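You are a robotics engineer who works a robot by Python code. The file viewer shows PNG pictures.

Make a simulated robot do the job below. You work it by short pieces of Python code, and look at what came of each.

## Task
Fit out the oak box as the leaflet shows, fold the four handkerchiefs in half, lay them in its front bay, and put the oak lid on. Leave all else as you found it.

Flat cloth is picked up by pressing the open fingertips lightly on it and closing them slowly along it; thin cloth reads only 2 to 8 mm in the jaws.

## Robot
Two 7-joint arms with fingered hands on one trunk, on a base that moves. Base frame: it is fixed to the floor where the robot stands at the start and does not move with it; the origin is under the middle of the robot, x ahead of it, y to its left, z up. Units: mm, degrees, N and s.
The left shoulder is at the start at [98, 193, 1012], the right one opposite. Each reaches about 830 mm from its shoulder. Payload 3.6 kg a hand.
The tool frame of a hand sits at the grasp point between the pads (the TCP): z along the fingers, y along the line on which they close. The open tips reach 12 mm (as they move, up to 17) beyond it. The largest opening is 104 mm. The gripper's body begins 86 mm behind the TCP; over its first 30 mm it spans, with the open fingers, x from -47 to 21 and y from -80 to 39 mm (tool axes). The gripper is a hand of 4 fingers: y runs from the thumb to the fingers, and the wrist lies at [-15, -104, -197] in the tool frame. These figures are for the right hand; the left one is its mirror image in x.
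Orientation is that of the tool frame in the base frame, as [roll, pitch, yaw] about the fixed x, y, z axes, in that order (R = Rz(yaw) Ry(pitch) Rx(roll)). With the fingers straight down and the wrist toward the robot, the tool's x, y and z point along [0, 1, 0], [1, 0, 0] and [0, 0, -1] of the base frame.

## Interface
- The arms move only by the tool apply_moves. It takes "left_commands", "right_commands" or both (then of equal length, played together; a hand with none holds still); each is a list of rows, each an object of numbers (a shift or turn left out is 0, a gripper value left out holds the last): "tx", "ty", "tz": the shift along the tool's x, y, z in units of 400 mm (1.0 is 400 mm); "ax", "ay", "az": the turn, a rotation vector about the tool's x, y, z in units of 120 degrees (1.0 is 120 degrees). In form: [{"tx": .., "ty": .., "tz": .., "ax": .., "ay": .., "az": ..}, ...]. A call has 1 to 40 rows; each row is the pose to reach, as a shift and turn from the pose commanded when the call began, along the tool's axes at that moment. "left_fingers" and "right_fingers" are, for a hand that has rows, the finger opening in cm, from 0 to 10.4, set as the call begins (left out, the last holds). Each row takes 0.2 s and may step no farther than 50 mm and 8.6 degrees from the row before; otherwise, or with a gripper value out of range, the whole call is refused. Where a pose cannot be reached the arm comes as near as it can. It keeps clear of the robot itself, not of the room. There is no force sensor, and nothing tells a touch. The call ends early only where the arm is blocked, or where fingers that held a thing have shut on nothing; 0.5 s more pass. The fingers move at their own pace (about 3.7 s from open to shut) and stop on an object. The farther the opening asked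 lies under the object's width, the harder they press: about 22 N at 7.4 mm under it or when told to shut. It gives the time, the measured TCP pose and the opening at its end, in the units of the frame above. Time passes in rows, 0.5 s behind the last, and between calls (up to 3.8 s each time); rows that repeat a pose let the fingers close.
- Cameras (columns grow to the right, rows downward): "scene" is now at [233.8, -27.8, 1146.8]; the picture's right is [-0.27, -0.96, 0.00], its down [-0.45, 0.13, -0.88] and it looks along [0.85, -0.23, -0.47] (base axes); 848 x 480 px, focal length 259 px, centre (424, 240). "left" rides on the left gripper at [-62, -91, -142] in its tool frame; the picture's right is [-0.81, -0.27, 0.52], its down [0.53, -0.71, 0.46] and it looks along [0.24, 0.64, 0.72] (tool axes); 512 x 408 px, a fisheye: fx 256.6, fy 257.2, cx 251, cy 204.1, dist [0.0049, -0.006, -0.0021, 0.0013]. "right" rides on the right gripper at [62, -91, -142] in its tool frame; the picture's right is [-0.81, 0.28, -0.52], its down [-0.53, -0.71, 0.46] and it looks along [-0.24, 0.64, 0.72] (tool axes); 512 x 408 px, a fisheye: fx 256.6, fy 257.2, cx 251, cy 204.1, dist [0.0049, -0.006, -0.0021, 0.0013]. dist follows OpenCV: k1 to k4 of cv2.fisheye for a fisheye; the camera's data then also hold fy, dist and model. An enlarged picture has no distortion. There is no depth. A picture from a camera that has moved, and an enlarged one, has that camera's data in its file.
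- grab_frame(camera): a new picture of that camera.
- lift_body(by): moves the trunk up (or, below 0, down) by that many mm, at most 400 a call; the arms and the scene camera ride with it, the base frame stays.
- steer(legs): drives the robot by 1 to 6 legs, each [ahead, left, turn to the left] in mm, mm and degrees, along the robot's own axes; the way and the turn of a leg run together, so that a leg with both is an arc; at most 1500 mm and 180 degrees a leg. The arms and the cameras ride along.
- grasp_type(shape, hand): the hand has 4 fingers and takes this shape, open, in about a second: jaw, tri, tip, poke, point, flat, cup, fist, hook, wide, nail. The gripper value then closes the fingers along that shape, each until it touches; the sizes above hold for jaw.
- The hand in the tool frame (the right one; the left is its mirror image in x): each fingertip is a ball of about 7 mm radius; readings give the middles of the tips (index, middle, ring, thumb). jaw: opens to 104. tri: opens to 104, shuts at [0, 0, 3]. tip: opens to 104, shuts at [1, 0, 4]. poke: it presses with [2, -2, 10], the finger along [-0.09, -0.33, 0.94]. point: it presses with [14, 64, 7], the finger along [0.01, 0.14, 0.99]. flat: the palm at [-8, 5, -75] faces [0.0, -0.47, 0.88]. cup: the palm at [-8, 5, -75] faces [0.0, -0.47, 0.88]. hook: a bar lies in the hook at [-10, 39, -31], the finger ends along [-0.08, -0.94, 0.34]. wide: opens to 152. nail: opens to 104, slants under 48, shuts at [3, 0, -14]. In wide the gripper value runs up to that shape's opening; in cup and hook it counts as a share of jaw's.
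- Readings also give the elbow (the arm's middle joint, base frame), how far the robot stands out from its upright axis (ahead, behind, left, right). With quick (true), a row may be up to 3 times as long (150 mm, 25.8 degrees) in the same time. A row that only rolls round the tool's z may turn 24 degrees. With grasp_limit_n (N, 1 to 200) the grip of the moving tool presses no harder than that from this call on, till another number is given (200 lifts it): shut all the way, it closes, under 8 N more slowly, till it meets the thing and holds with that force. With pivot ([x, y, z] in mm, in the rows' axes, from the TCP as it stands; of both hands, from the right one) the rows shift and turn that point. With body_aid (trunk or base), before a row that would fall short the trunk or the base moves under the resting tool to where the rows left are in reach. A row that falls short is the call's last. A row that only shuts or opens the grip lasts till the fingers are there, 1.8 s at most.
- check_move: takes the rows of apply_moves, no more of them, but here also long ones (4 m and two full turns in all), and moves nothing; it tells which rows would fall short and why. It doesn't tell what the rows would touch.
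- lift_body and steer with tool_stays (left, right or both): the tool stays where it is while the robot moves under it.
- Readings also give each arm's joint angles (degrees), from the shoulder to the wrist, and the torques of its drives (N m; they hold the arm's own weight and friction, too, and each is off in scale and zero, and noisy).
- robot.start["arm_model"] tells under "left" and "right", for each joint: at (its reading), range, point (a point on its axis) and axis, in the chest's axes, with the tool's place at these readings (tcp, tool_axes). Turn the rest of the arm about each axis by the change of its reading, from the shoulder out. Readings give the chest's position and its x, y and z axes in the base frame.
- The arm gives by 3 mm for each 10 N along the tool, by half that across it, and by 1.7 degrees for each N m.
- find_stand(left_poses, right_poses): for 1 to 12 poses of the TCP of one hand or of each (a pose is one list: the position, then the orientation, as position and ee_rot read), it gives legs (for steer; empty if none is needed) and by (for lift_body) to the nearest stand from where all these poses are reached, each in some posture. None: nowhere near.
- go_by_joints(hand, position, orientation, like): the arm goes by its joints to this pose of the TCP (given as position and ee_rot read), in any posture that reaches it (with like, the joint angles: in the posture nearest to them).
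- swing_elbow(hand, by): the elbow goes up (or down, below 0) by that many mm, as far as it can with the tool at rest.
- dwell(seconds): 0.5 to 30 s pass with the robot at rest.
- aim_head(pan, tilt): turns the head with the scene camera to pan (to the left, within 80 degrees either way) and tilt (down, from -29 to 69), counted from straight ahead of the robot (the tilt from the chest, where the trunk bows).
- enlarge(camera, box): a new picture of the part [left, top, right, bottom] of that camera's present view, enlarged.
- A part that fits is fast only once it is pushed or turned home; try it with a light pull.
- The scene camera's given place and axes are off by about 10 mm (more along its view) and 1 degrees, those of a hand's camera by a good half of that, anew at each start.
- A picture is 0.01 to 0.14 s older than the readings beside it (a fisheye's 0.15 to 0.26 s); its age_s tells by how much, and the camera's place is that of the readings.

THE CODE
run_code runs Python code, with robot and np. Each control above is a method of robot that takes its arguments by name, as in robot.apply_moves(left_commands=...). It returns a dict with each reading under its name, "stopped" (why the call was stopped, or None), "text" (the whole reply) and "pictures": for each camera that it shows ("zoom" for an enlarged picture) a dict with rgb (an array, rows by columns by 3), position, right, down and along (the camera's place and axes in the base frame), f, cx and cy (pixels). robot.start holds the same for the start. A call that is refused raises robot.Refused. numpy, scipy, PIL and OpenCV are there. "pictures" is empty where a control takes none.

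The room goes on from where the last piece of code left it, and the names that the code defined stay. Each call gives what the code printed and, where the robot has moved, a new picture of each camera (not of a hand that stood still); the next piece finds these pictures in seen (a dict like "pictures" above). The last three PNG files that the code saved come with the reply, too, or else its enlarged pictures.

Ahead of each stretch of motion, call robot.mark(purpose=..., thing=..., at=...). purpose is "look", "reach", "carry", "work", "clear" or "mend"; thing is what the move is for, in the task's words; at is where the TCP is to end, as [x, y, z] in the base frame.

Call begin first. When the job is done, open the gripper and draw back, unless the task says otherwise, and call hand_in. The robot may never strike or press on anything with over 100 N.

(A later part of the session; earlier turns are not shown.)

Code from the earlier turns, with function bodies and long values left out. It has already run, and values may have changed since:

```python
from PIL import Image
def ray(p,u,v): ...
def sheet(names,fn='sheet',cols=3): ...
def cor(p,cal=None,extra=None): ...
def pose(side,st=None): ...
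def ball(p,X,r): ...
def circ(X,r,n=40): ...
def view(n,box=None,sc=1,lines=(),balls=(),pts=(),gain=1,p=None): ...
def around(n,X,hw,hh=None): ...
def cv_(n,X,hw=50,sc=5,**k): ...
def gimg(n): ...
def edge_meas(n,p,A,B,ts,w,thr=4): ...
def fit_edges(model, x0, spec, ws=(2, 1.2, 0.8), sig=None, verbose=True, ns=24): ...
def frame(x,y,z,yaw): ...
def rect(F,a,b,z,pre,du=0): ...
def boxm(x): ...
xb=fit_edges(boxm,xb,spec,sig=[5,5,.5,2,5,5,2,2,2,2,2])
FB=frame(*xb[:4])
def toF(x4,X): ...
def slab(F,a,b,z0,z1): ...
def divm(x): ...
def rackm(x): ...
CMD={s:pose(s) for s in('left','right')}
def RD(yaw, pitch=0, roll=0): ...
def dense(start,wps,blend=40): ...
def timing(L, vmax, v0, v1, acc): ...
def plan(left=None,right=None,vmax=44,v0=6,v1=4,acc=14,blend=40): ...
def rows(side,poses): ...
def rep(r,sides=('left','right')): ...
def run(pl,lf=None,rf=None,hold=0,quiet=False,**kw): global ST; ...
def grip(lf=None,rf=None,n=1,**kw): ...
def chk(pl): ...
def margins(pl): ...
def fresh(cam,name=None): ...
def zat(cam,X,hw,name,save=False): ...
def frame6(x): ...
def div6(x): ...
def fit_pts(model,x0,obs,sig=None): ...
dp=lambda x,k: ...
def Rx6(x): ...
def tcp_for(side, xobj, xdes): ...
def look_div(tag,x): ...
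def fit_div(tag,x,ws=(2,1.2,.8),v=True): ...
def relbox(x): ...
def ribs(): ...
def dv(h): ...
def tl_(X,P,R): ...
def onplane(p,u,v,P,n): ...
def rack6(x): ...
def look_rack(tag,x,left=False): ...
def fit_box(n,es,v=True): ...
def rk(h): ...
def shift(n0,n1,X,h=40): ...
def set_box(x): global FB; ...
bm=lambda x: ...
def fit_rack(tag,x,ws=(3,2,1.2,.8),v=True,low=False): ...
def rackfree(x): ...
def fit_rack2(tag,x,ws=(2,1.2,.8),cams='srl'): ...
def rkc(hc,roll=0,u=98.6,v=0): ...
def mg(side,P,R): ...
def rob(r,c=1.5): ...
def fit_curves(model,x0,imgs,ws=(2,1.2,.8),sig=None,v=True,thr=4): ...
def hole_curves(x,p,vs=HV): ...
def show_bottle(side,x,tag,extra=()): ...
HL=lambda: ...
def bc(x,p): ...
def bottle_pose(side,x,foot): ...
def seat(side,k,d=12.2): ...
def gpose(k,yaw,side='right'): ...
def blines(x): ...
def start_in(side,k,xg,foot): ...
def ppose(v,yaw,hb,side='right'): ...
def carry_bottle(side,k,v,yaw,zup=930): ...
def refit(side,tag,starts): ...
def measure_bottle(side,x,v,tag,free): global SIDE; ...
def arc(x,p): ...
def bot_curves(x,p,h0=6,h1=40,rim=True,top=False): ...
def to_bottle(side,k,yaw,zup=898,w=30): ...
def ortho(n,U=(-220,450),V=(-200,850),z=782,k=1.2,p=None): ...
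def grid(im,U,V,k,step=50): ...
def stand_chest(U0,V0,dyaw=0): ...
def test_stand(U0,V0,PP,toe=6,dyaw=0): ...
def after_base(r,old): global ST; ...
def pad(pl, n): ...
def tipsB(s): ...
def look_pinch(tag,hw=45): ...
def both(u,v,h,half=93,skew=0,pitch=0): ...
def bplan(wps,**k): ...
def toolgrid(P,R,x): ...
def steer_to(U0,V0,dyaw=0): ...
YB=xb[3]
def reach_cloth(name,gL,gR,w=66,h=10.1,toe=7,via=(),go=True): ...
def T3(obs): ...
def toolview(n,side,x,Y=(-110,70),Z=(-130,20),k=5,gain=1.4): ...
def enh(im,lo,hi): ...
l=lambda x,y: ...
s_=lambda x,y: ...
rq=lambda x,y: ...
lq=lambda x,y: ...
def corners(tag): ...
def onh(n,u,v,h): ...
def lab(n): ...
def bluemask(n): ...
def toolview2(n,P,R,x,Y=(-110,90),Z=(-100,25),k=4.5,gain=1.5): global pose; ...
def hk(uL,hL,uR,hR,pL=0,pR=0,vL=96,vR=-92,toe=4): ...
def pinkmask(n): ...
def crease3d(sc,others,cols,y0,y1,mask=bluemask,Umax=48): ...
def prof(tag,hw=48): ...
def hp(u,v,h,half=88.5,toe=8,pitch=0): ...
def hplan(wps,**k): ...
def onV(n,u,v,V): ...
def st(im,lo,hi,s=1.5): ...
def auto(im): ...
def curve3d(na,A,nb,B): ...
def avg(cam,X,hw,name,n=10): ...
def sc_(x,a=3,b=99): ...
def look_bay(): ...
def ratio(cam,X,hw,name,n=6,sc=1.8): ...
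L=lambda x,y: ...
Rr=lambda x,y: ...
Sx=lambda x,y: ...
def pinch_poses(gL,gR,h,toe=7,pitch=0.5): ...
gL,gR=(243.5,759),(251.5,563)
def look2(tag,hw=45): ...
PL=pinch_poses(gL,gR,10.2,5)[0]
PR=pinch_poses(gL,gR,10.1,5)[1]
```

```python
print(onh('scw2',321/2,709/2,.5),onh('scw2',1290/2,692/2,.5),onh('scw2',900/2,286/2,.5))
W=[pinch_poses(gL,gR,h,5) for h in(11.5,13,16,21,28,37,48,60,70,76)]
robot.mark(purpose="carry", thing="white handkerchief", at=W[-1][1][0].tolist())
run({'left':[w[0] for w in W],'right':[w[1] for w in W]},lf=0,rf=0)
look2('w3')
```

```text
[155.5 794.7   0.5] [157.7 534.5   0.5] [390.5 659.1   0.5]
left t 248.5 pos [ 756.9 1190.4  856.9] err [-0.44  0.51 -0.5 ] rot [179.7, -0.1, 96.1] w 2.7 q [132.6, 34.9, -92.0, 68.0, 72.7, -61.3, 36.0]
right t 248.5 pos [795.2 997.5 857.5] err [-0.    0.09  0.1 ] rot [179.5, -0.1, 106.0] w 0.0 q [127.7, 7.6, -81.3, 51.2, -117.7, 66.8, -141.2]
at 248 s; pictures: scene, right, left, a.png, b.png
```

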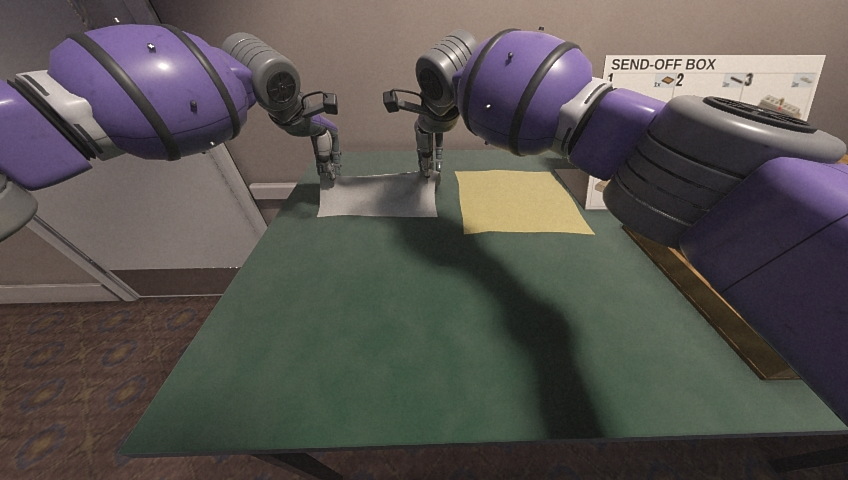

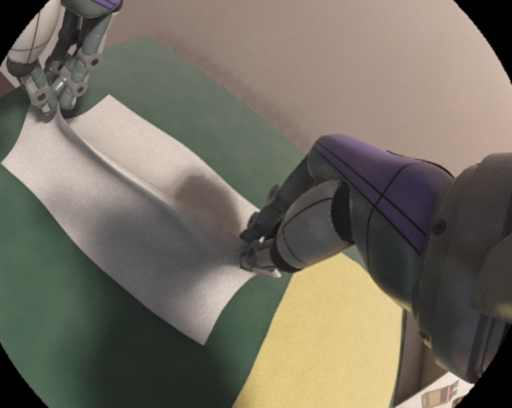

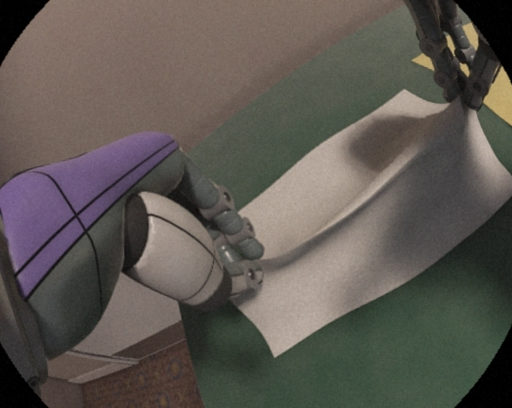

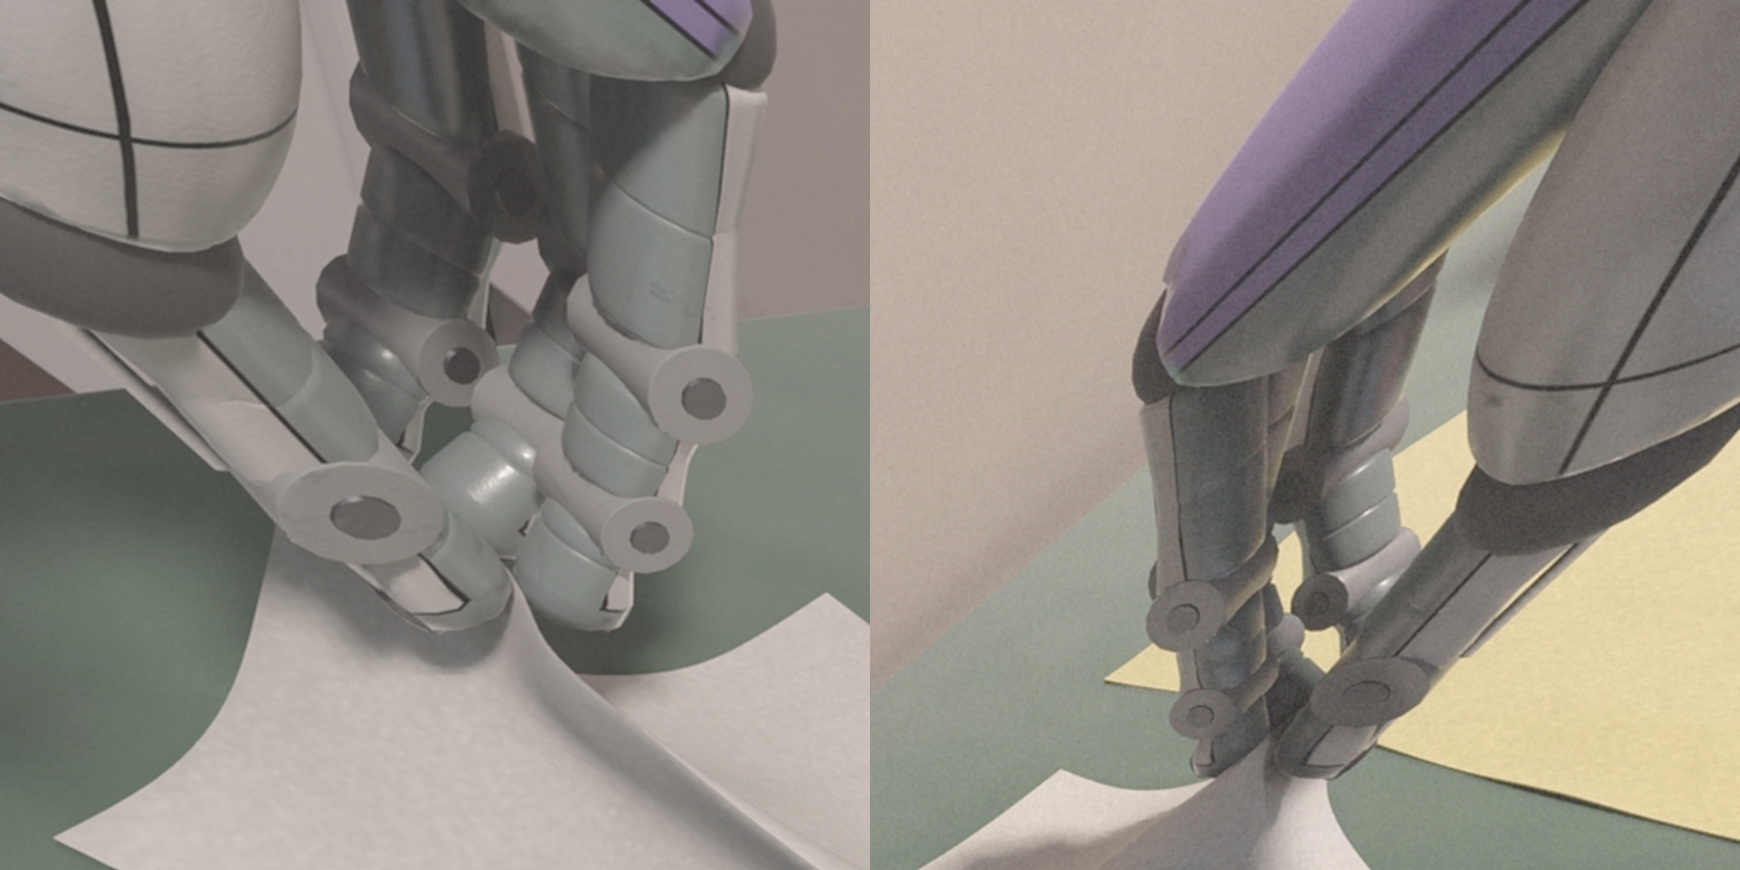

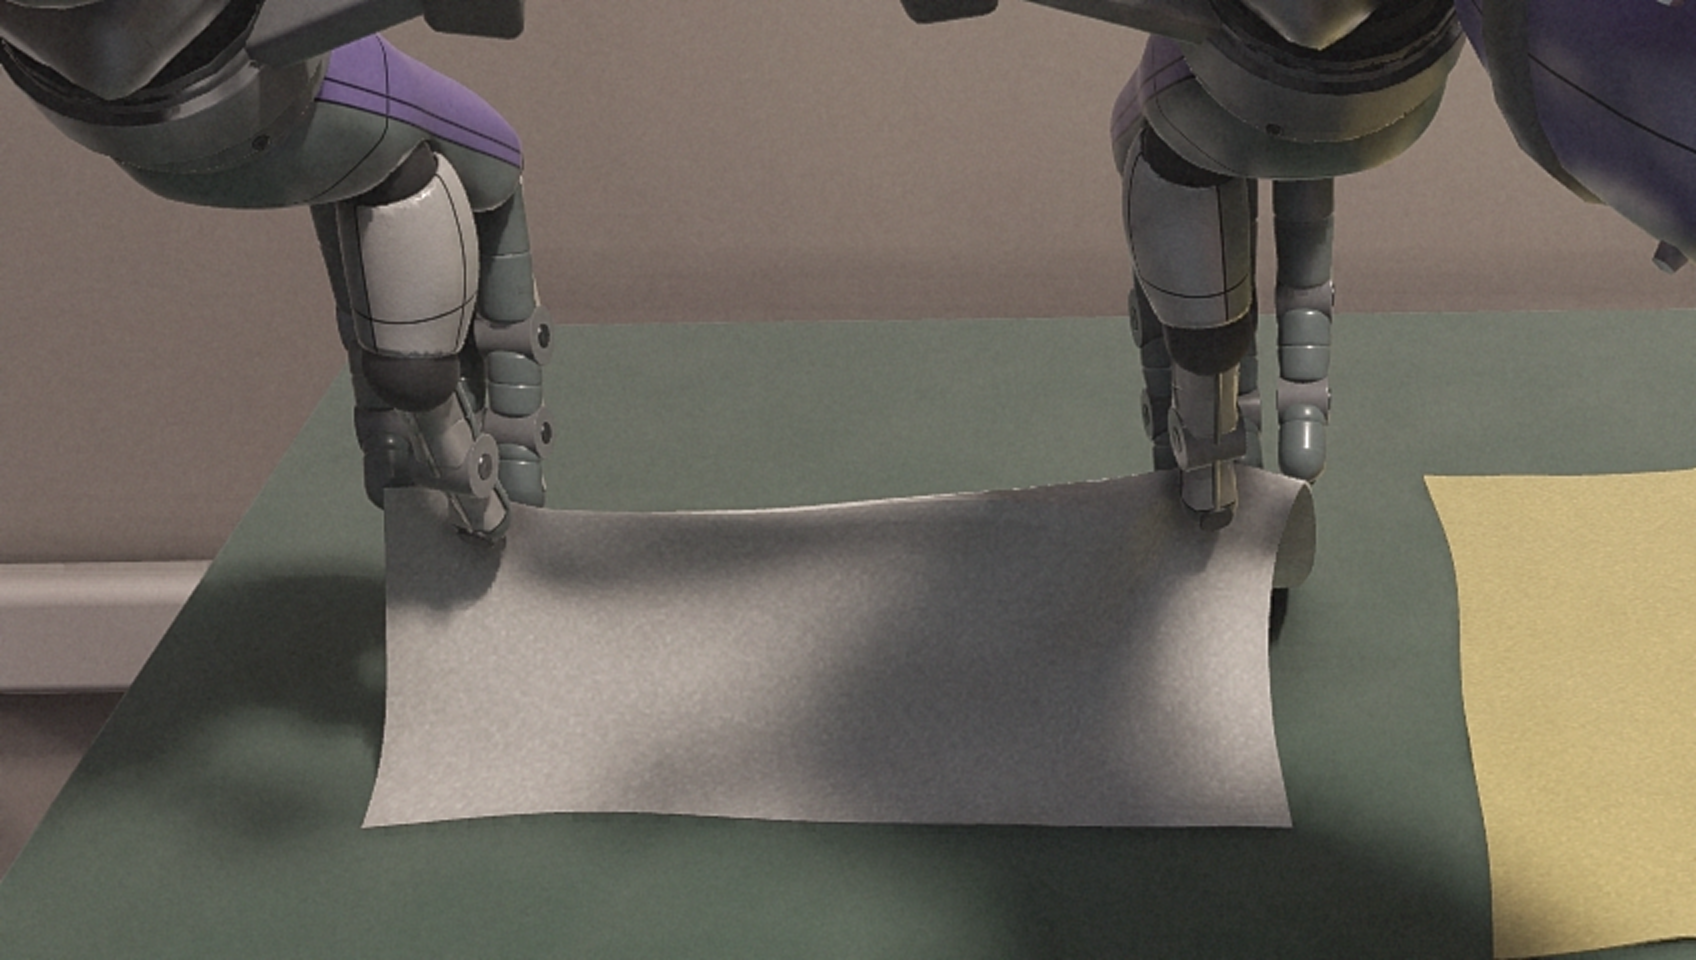

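```python
HW=98.5
W=[pinch_poses((243.5,759.3),(251.5,562.7),140,5),hp(225,650,195,HW,5),hp(120,590,210,HW,5)]
pl=plan(left=[a[0] for a in W],right=[a[1] for a in W],vmax=24,v0=6,v1=5,acc=4,blend=30);margins(pl)
robot.mark(purpose="carry", thing="white handkerchief", at=W[-1][1][0].tolist())
run(pl)
def look_hang(u,v):
    X=FB(u,v,130);zat('scene',X,130,'sbh');fresh('left','lbh');fresh('right','rbh')
    Image.fromarray(view('sbh',gain=1.1,sc=2)).save('a.png')
    sheet([view('lbh',box=(190,80,490,380),sc=3,gain=1.2),view('rbh',box=(20,80,320,380),sc=3,gain=1.2)],cols=2,fn='b')
look_hang(120,590)
```

```text
left [37, 36, 34, 33, 31, 29, 27, 26, 25, 24, 23, 23, 22, 22, 21] [149.  40. -87.  96.  79. -82.  53.]
right [30, 29, 28, 28, 28, 29, 32, 31, 31, 29, 28, 27, 26, 25, 25] [ 139.   31.  -74.   93. -109.   90. -126.]
left t 252.0 pos [ 646.2 1102.1  990.9] err [ 0.13  0.76 -0.5 ] rot [180.0, 0.0, 93.7] w 2.7 q [148.9, 39.7, -88.2, 95.8, 79.0, -81.2, 52.9]
right t 252.0 pos [676.6 907.3 991.5] err [0.43 0.65 0.1 ] rot [-179.9, -0.2, 104.0] w 0.0 q [139.4, 31.1, -74.9, 92.6, -108.7, 89.5, -126.4]
at 252 s; pictures: scene, right, left, a.png, b.png
```

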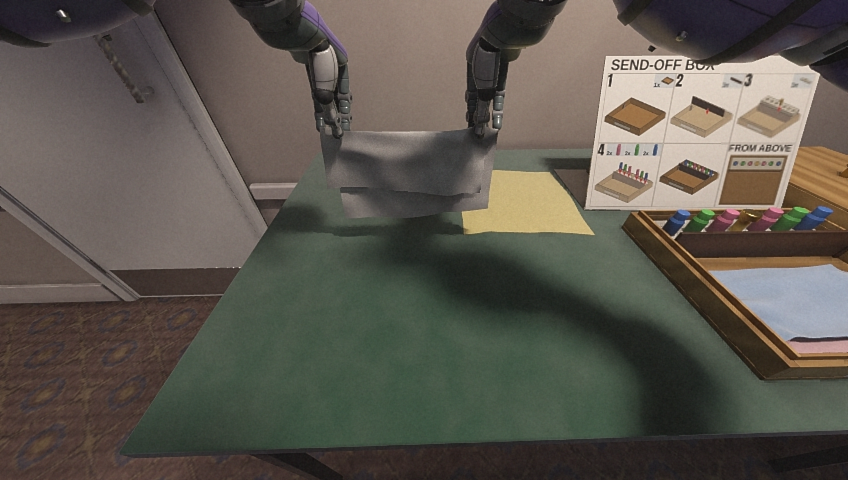

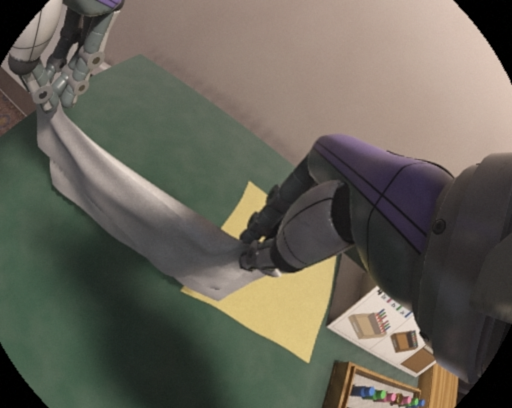

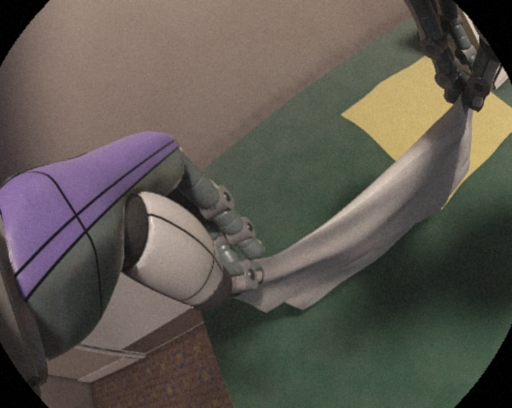

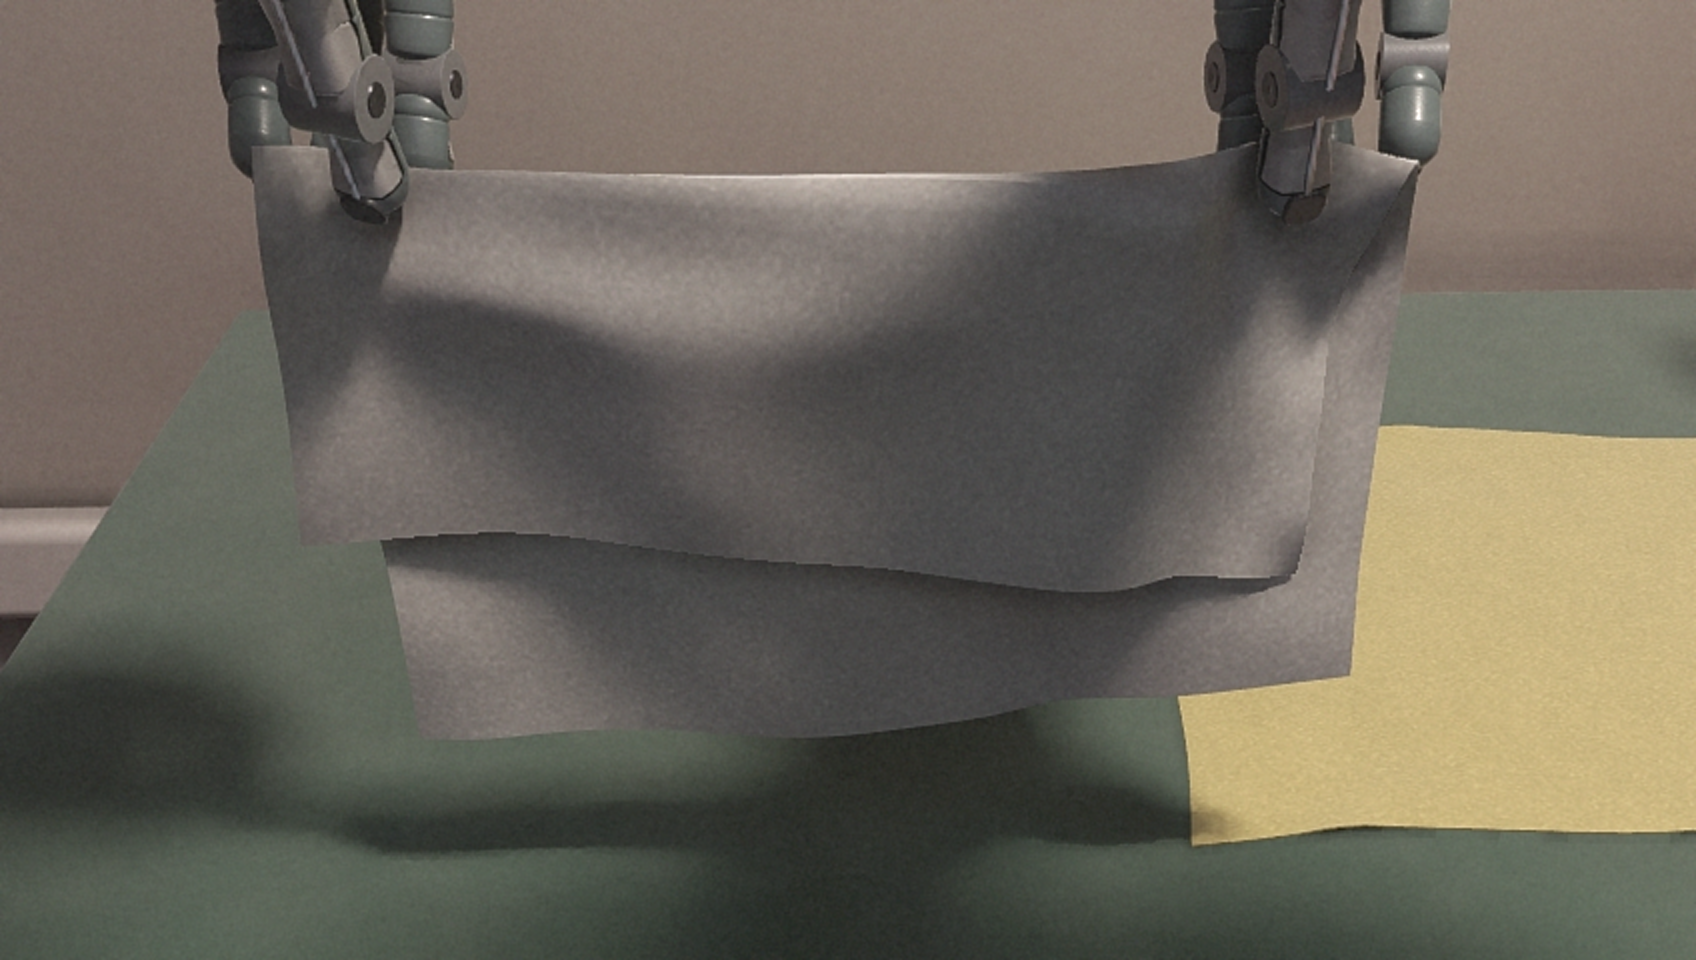

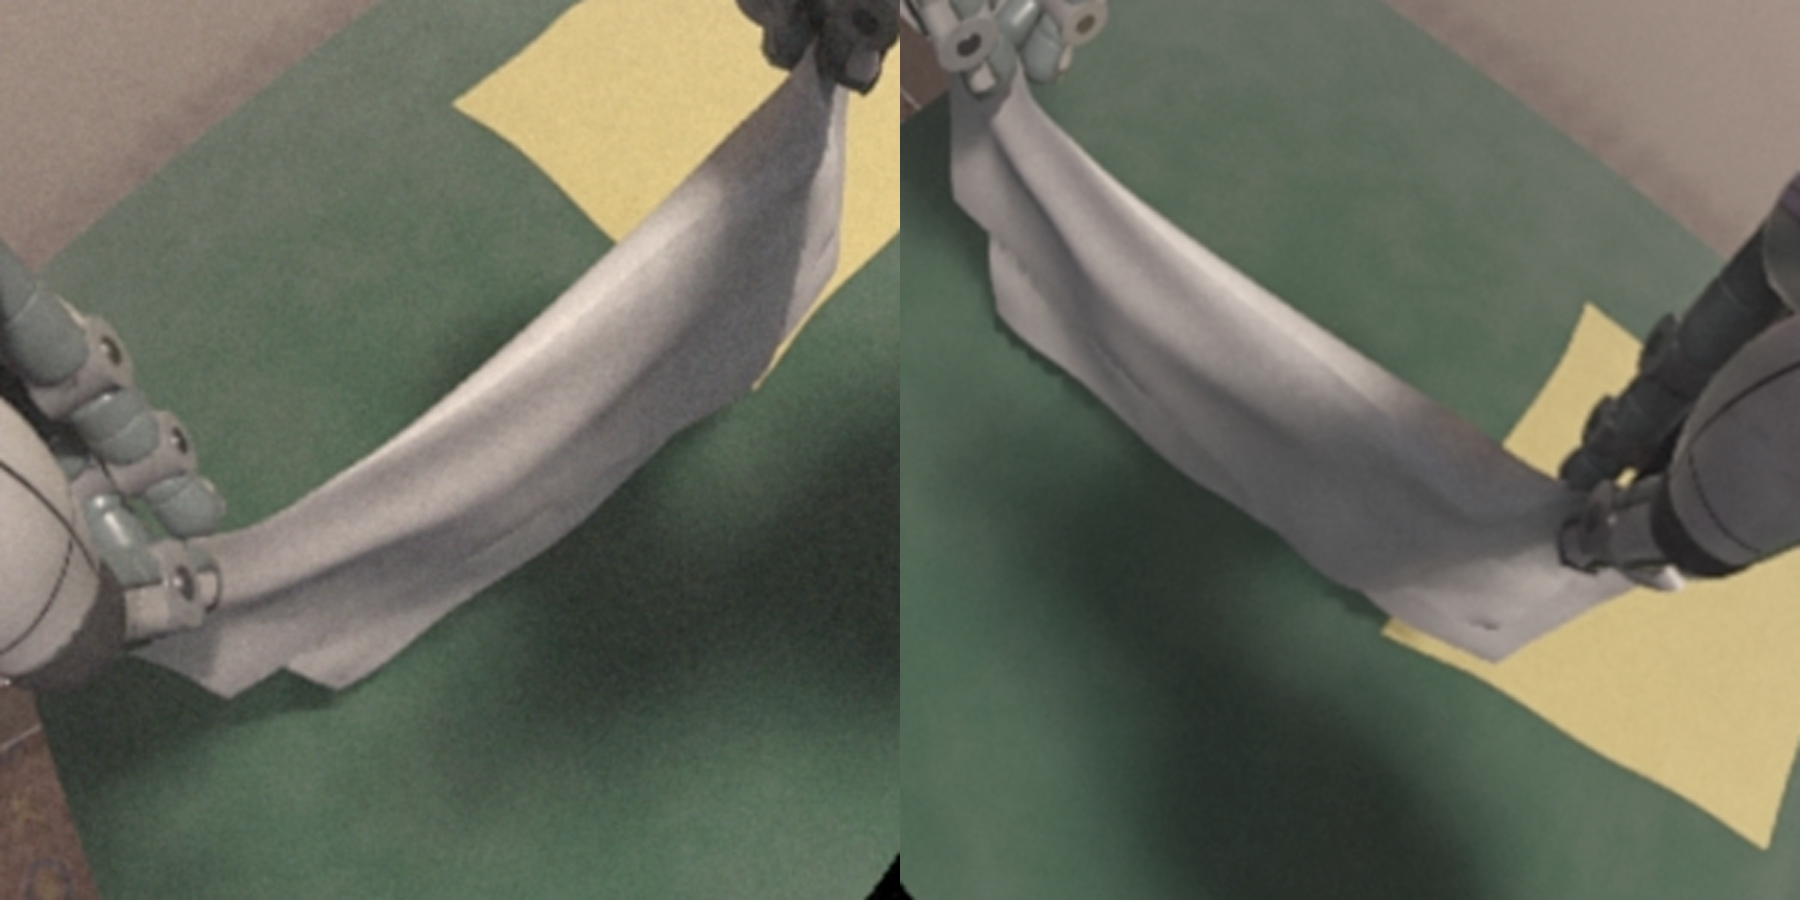

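```python
L=lambda x,y:('lbh',190+x/3,80+y/3);Rr=lambda x,y:('rbh',20+(x-900)/3,80+y/3);Sx=lambda x,y:('sbh',x/2,y/2)
print('near-left',T3([Sx(301,546),L(230,698),Rr(953,195)]))
print('far-left',T3([Sx(426,739),L(336,690),Rr(998,312)]))
print('near-right',T3([Sx(1297,573),Rr(1500,620)]))
print('far-right',T3([Sx(1350,676),Rr(1496,662),L(836,270)]))
print('fold R',T3([Sx(1420,163),Rr(1680,585)]))
o,d=ray(cor('sbh'),253/2,147/2);o_=toF(xb,o);d_=toF(xb,o+d)-o_;print('fold L',o_+d_*((112-o_[0])/d_[0]))
```

```text
near-left (array([119. , 730.2, 114.3]), [0.7, 0.5, 1.1])
far-left (array([120.7, 712.7,  51. ]), [1.5, 1.2, 0.3])
near-right (array([128.9, 470.7,  96.5]), [1.1, 1.1])
far-right (array([124.1, 453.8,  66.4]), [0.2, 0.7, 0.6])
fold R (array([115.8, 463.5, 207. ]), [0.7, 0.7])
fold L [112.   712.68 214.09]
at 252 s; pictures: none, as the robot has not moved
```

```python
def tp(u,h,v=640):return hp(u,v,h,HW,5,0.3)
def seg(W,**k):return plan(left=[a[0] for a in W],right=[a[1] for a in W],**k)
def chain(*segs):
    keep=dict(CMD);out={}
    for W,k in segs:
        p=seg(W,**k)
        for s in p:out[s]=out.get(s,[])+p[s];CMD[s]=p[s][-1]
    CMD.update(keep);return out
pl=chain(([tp(190,200),tp(200,168),tp(130,121)],dict(vmax=22,v0=6,v1=4,acc=5,blend=20)),([tp(134,112),tp(166,84),tp(163,58),tp(158,32)],dict(vmax=11,v0=4,v1=5,acc=4,blend=10)))
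margins(pl)
robot.mark(purpose="mend", thing="white handkerchief", at=pl['right'][-1][0].tolist())
run(pl)
look2('w4',70)
```

```text
left [21, 22, 23, 24, 24, 26, 28, 28, 29, 29, 29, 30, 30, 30, 31, 32, 33, 34, 35, 36, 37, 38, 39, 39] [131.  46. -96.  96.  63. -62.  54.]
right [26, 27, 28, 30, 31, 32, 34, 34, 33, 33, 32, 32, 32, 32, 33, 35, 36, 37, 38, 39, 40, 39, 39, 38] [ 123.   24.  -85.   89. -126.   74. -118.]
left t 257.6 pos [ 676.1 1157.2  812.9] err [ 0.12  0.64 -0.5 ] rot [179.7, -0.1, 93.6] w 2.7 q [130.8, 46.2, -96.2, 96.0, 62.8, -61.5, 53.7]
right t 257.6 pos [706.  962.5 813. ] err [-0.09  0.63 -0.4 ] rot [179.7, -0.1, 104.0] w 0.0 q [123.2, 24.3, -85.4, 88.5, -126.1, 73.7, -117.9]
at 258 s; pictures: scene, right, left, a.png, b.png
```

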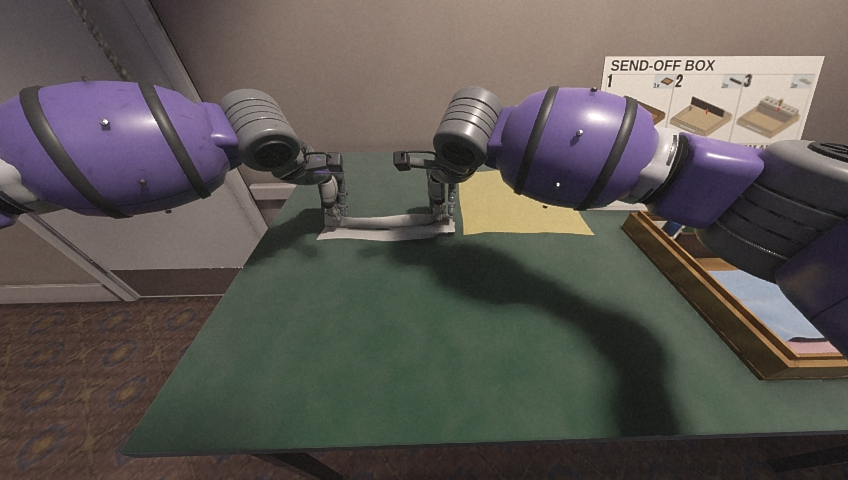

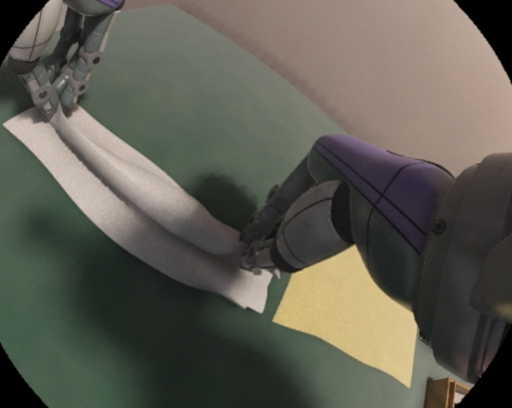

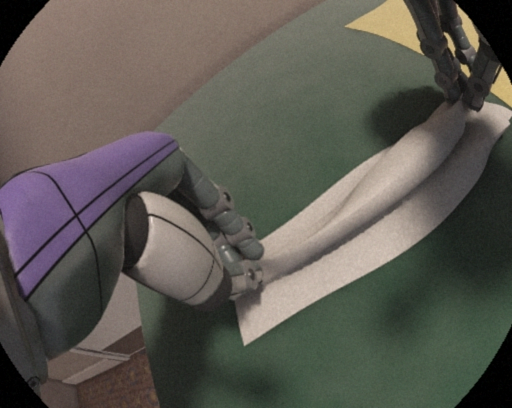

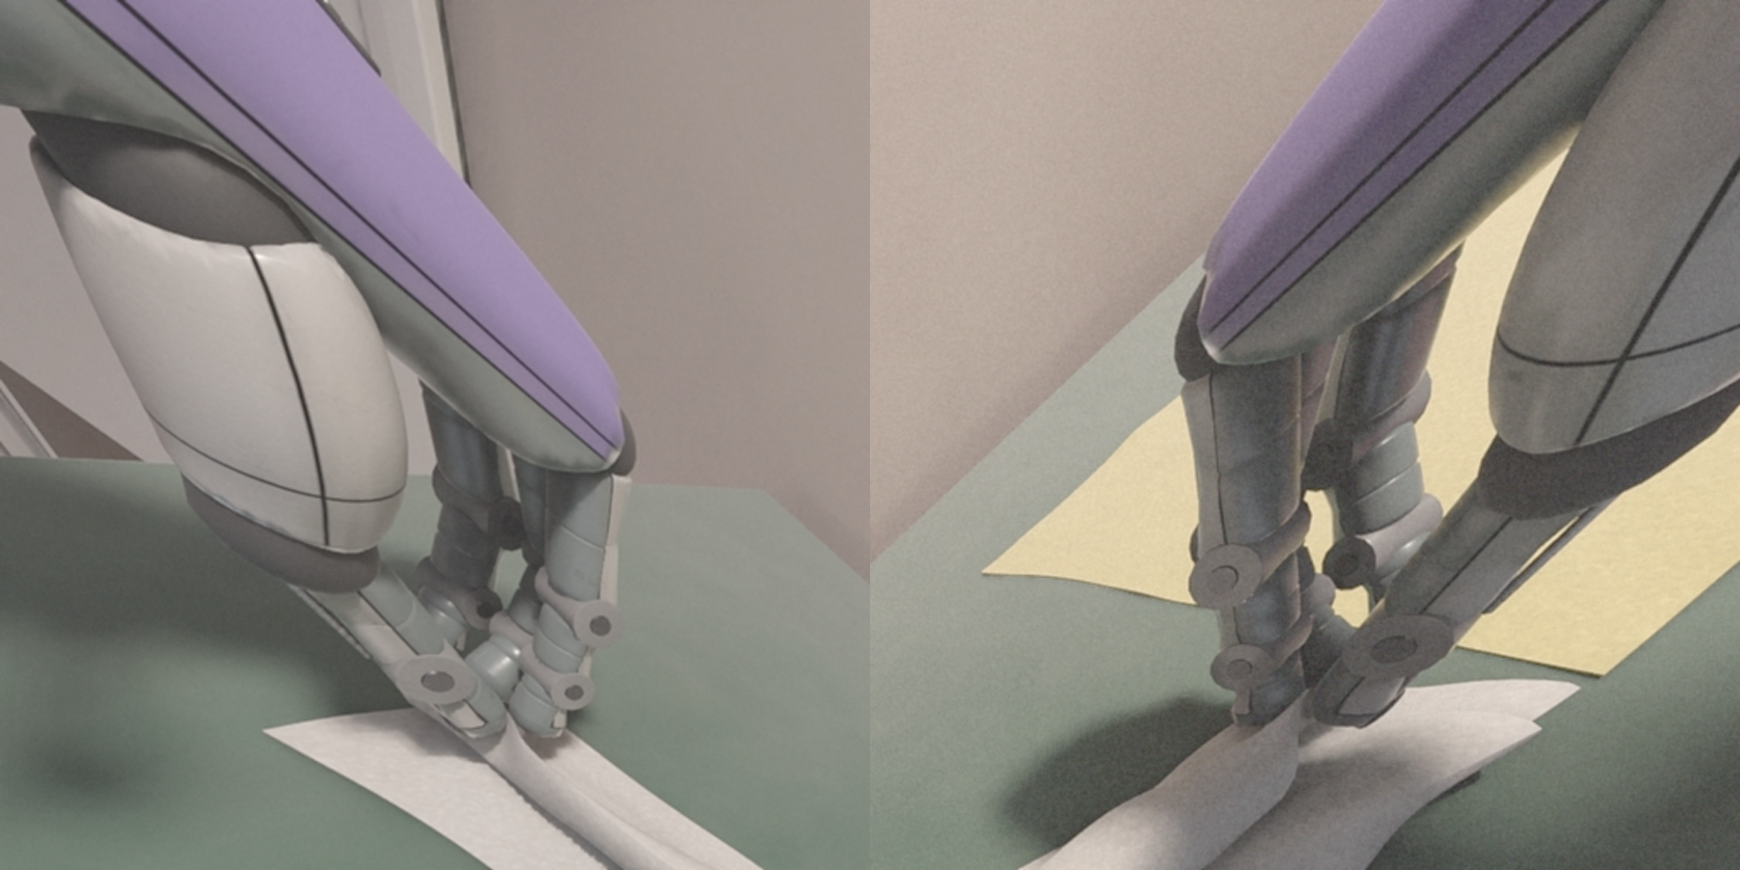

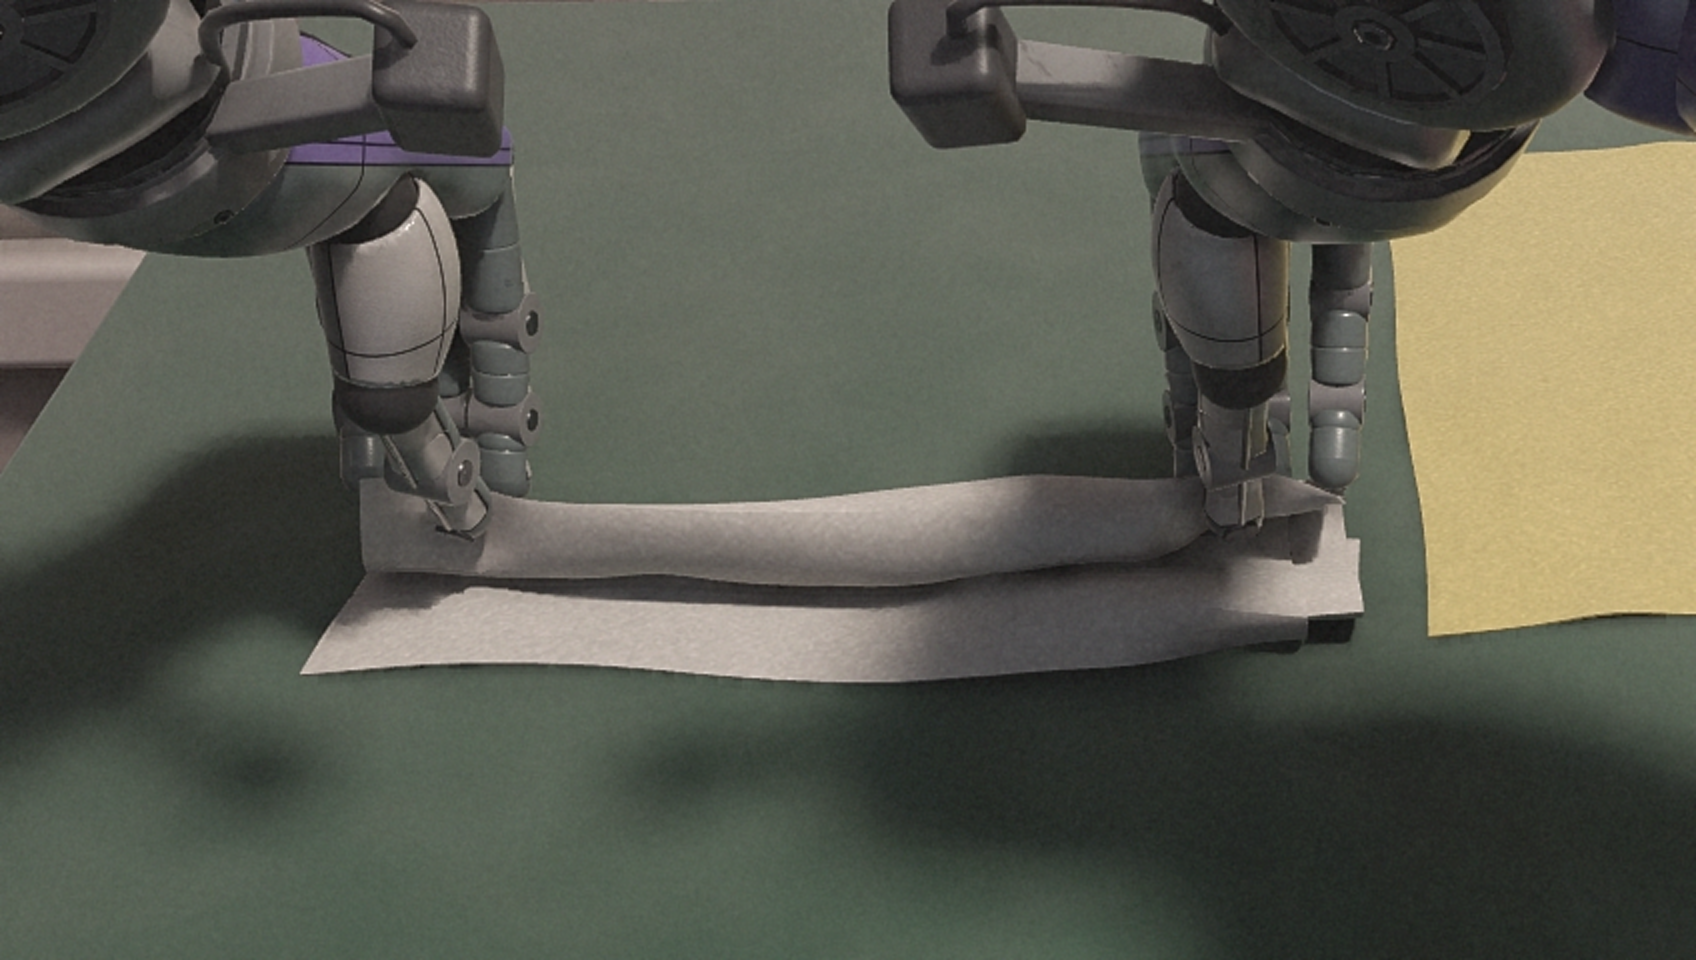

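```python
W=[tp(155,150,638),tp(120,212,610),hp(20,550,218,HW,5)]
pl=seg(W,vmax=24,v0=6,v1=5,acc=4,blend=30);margins(pl)
robot.mark(purpose="carry", thing="white handkerchief", at=W[-1][1][0].tolist())
run(pl)
look_hang(20,550)
```

```text
left [38, 37, 36, 34, 32, 30, 28, 26, 24, 22, 21, 20, 19, 18, 17, 17, 17, 16] [154.  41. -86. 116.  83. -89.  71.]
right [39, 40, 38, 37, 35, 33, 32, 30, 27, 26, 24, 22, 21, 20, 20, 19, 19, 18] [ 141.   45.  -70.  117. -102.   97. -116.]
left t 261.6 pos [ 553.5 1047.   999. ] err [ 0.14  0.47 -0.4 ] rot [180.0, 0.0, 93.7] w 2.7 q [151.2, 40.8, -82.2, 115.8, 81.6, -91.1, 70.6]
right t 261.6 pos [583.5 852.  998.8] err [ 0.04  0.16 -0.6 ] rot [-179.9, 0.3, 104.0] w 0.0 q [141.0, 44.6, -70.0, 116.6, -101.8, 97.1, -116.7]
at 263 s; pictures: scene, right, left, a.png, b.png
```

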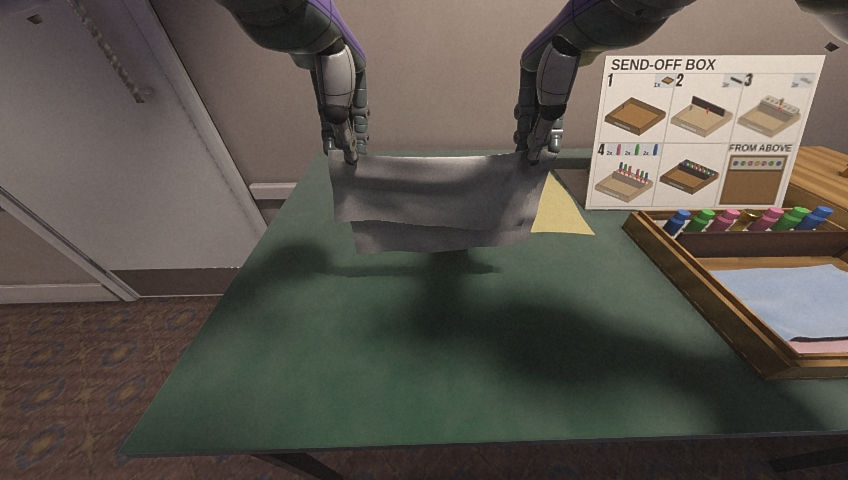

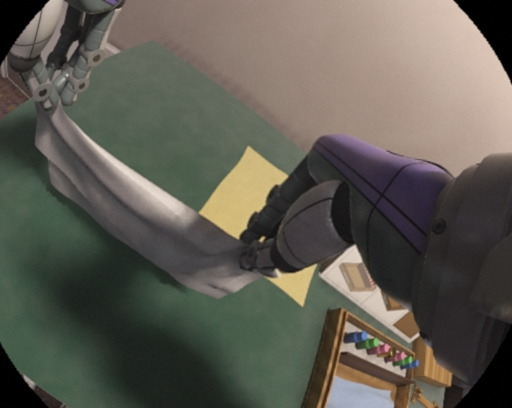

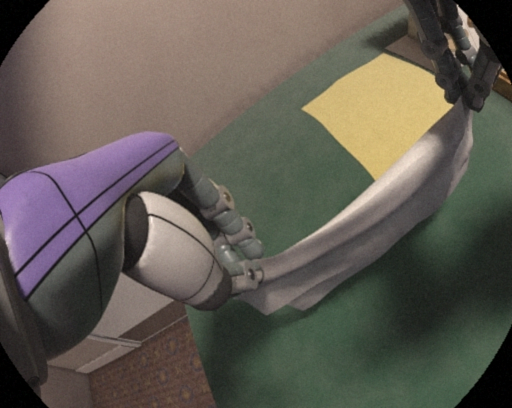

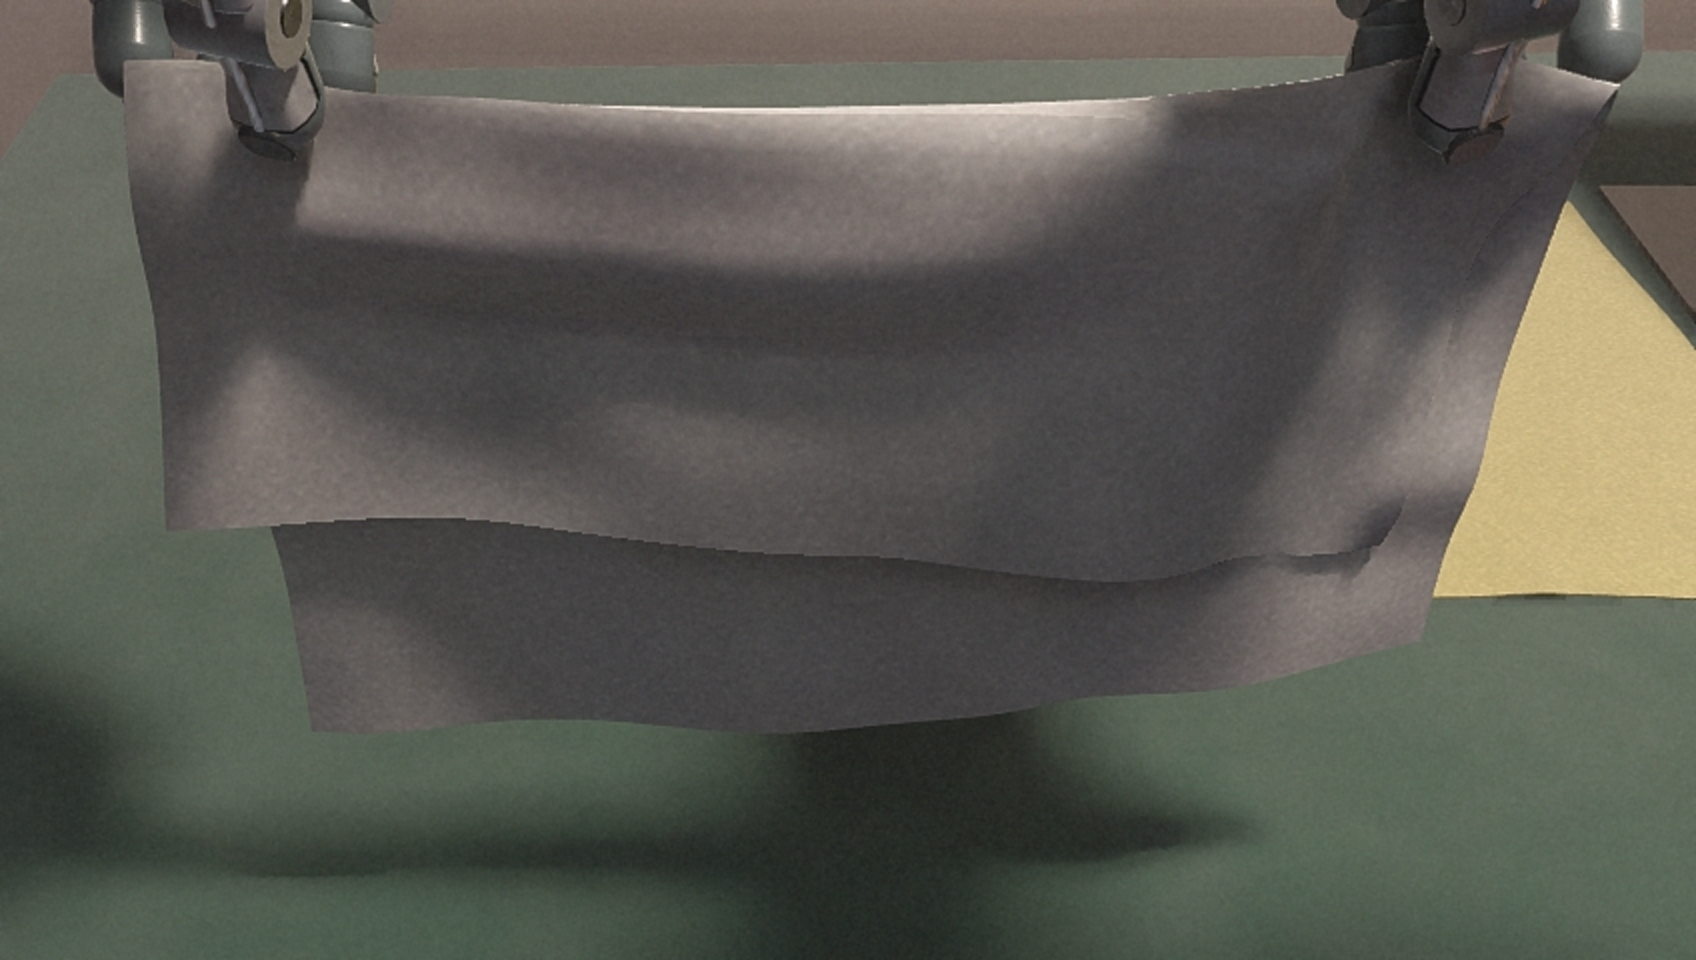

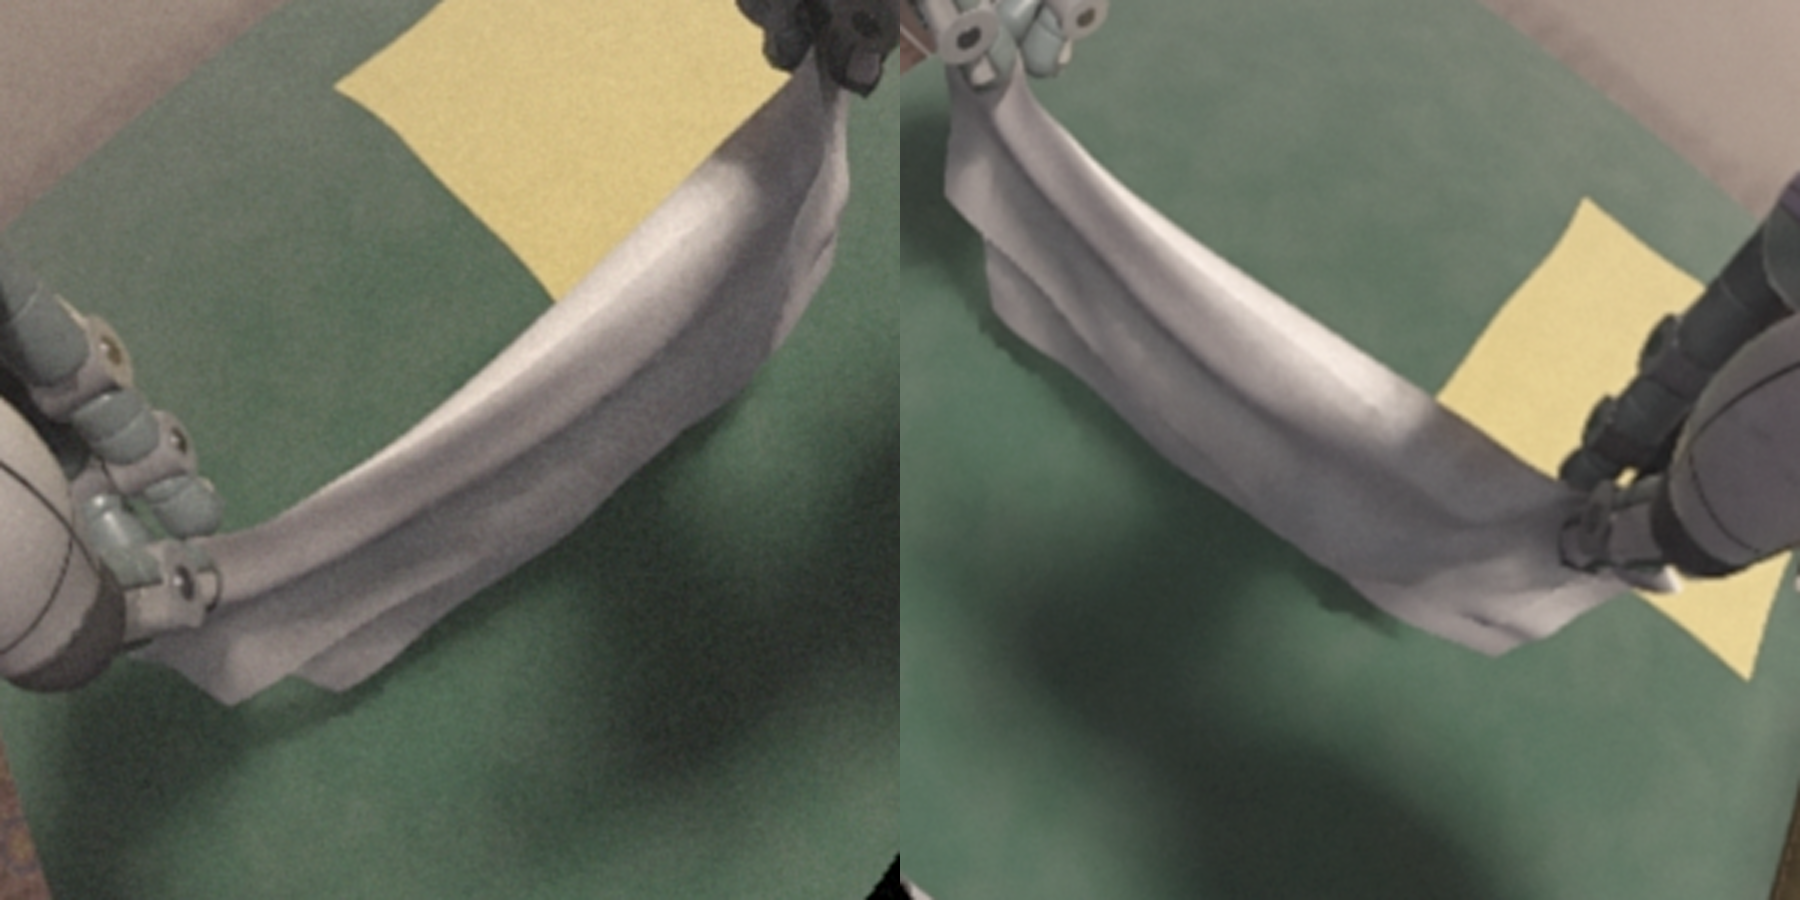

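```python
robot.mark(purpose="carry", thing="white handkerchief", at=FB(-83,-8,218).tolist())
steer_to(-595,110)
def box_check(name='sbx'):
    zat('scene',FB(-50,0,30),140,name)
    x=fit_edges(bm,[xb[0],xb[1],xb[3]],{name:['lF','wF',('wL',.05,.5),('wR',.05,.5)]},ws=(3,2,1))
    print(x,np.round(toF(xb,np.r_[x[:2],781.4]),1));return x
x=box_check()
```

```text
t 267.8 base [31.7, 419.6, 8.3] [-591.33  108.65 -781.4 ] None {'left': array([-81.96, 188.45, 217.6 ]), 'right': array([-81.58,  -8.73, 217.4 ])}
sbx:lF n24 0.04/0.02 | sbx:wF n24 -0.01/0.05 | sbx:wL n14 -0.02/0.02 | sbx:wR n5 1.91/0.01 | 
[632.62 402.42   8.78] [-0.1 -0.2  0. ]
at 269 s; pictures: scene, right, left, 825_zoom.png
```

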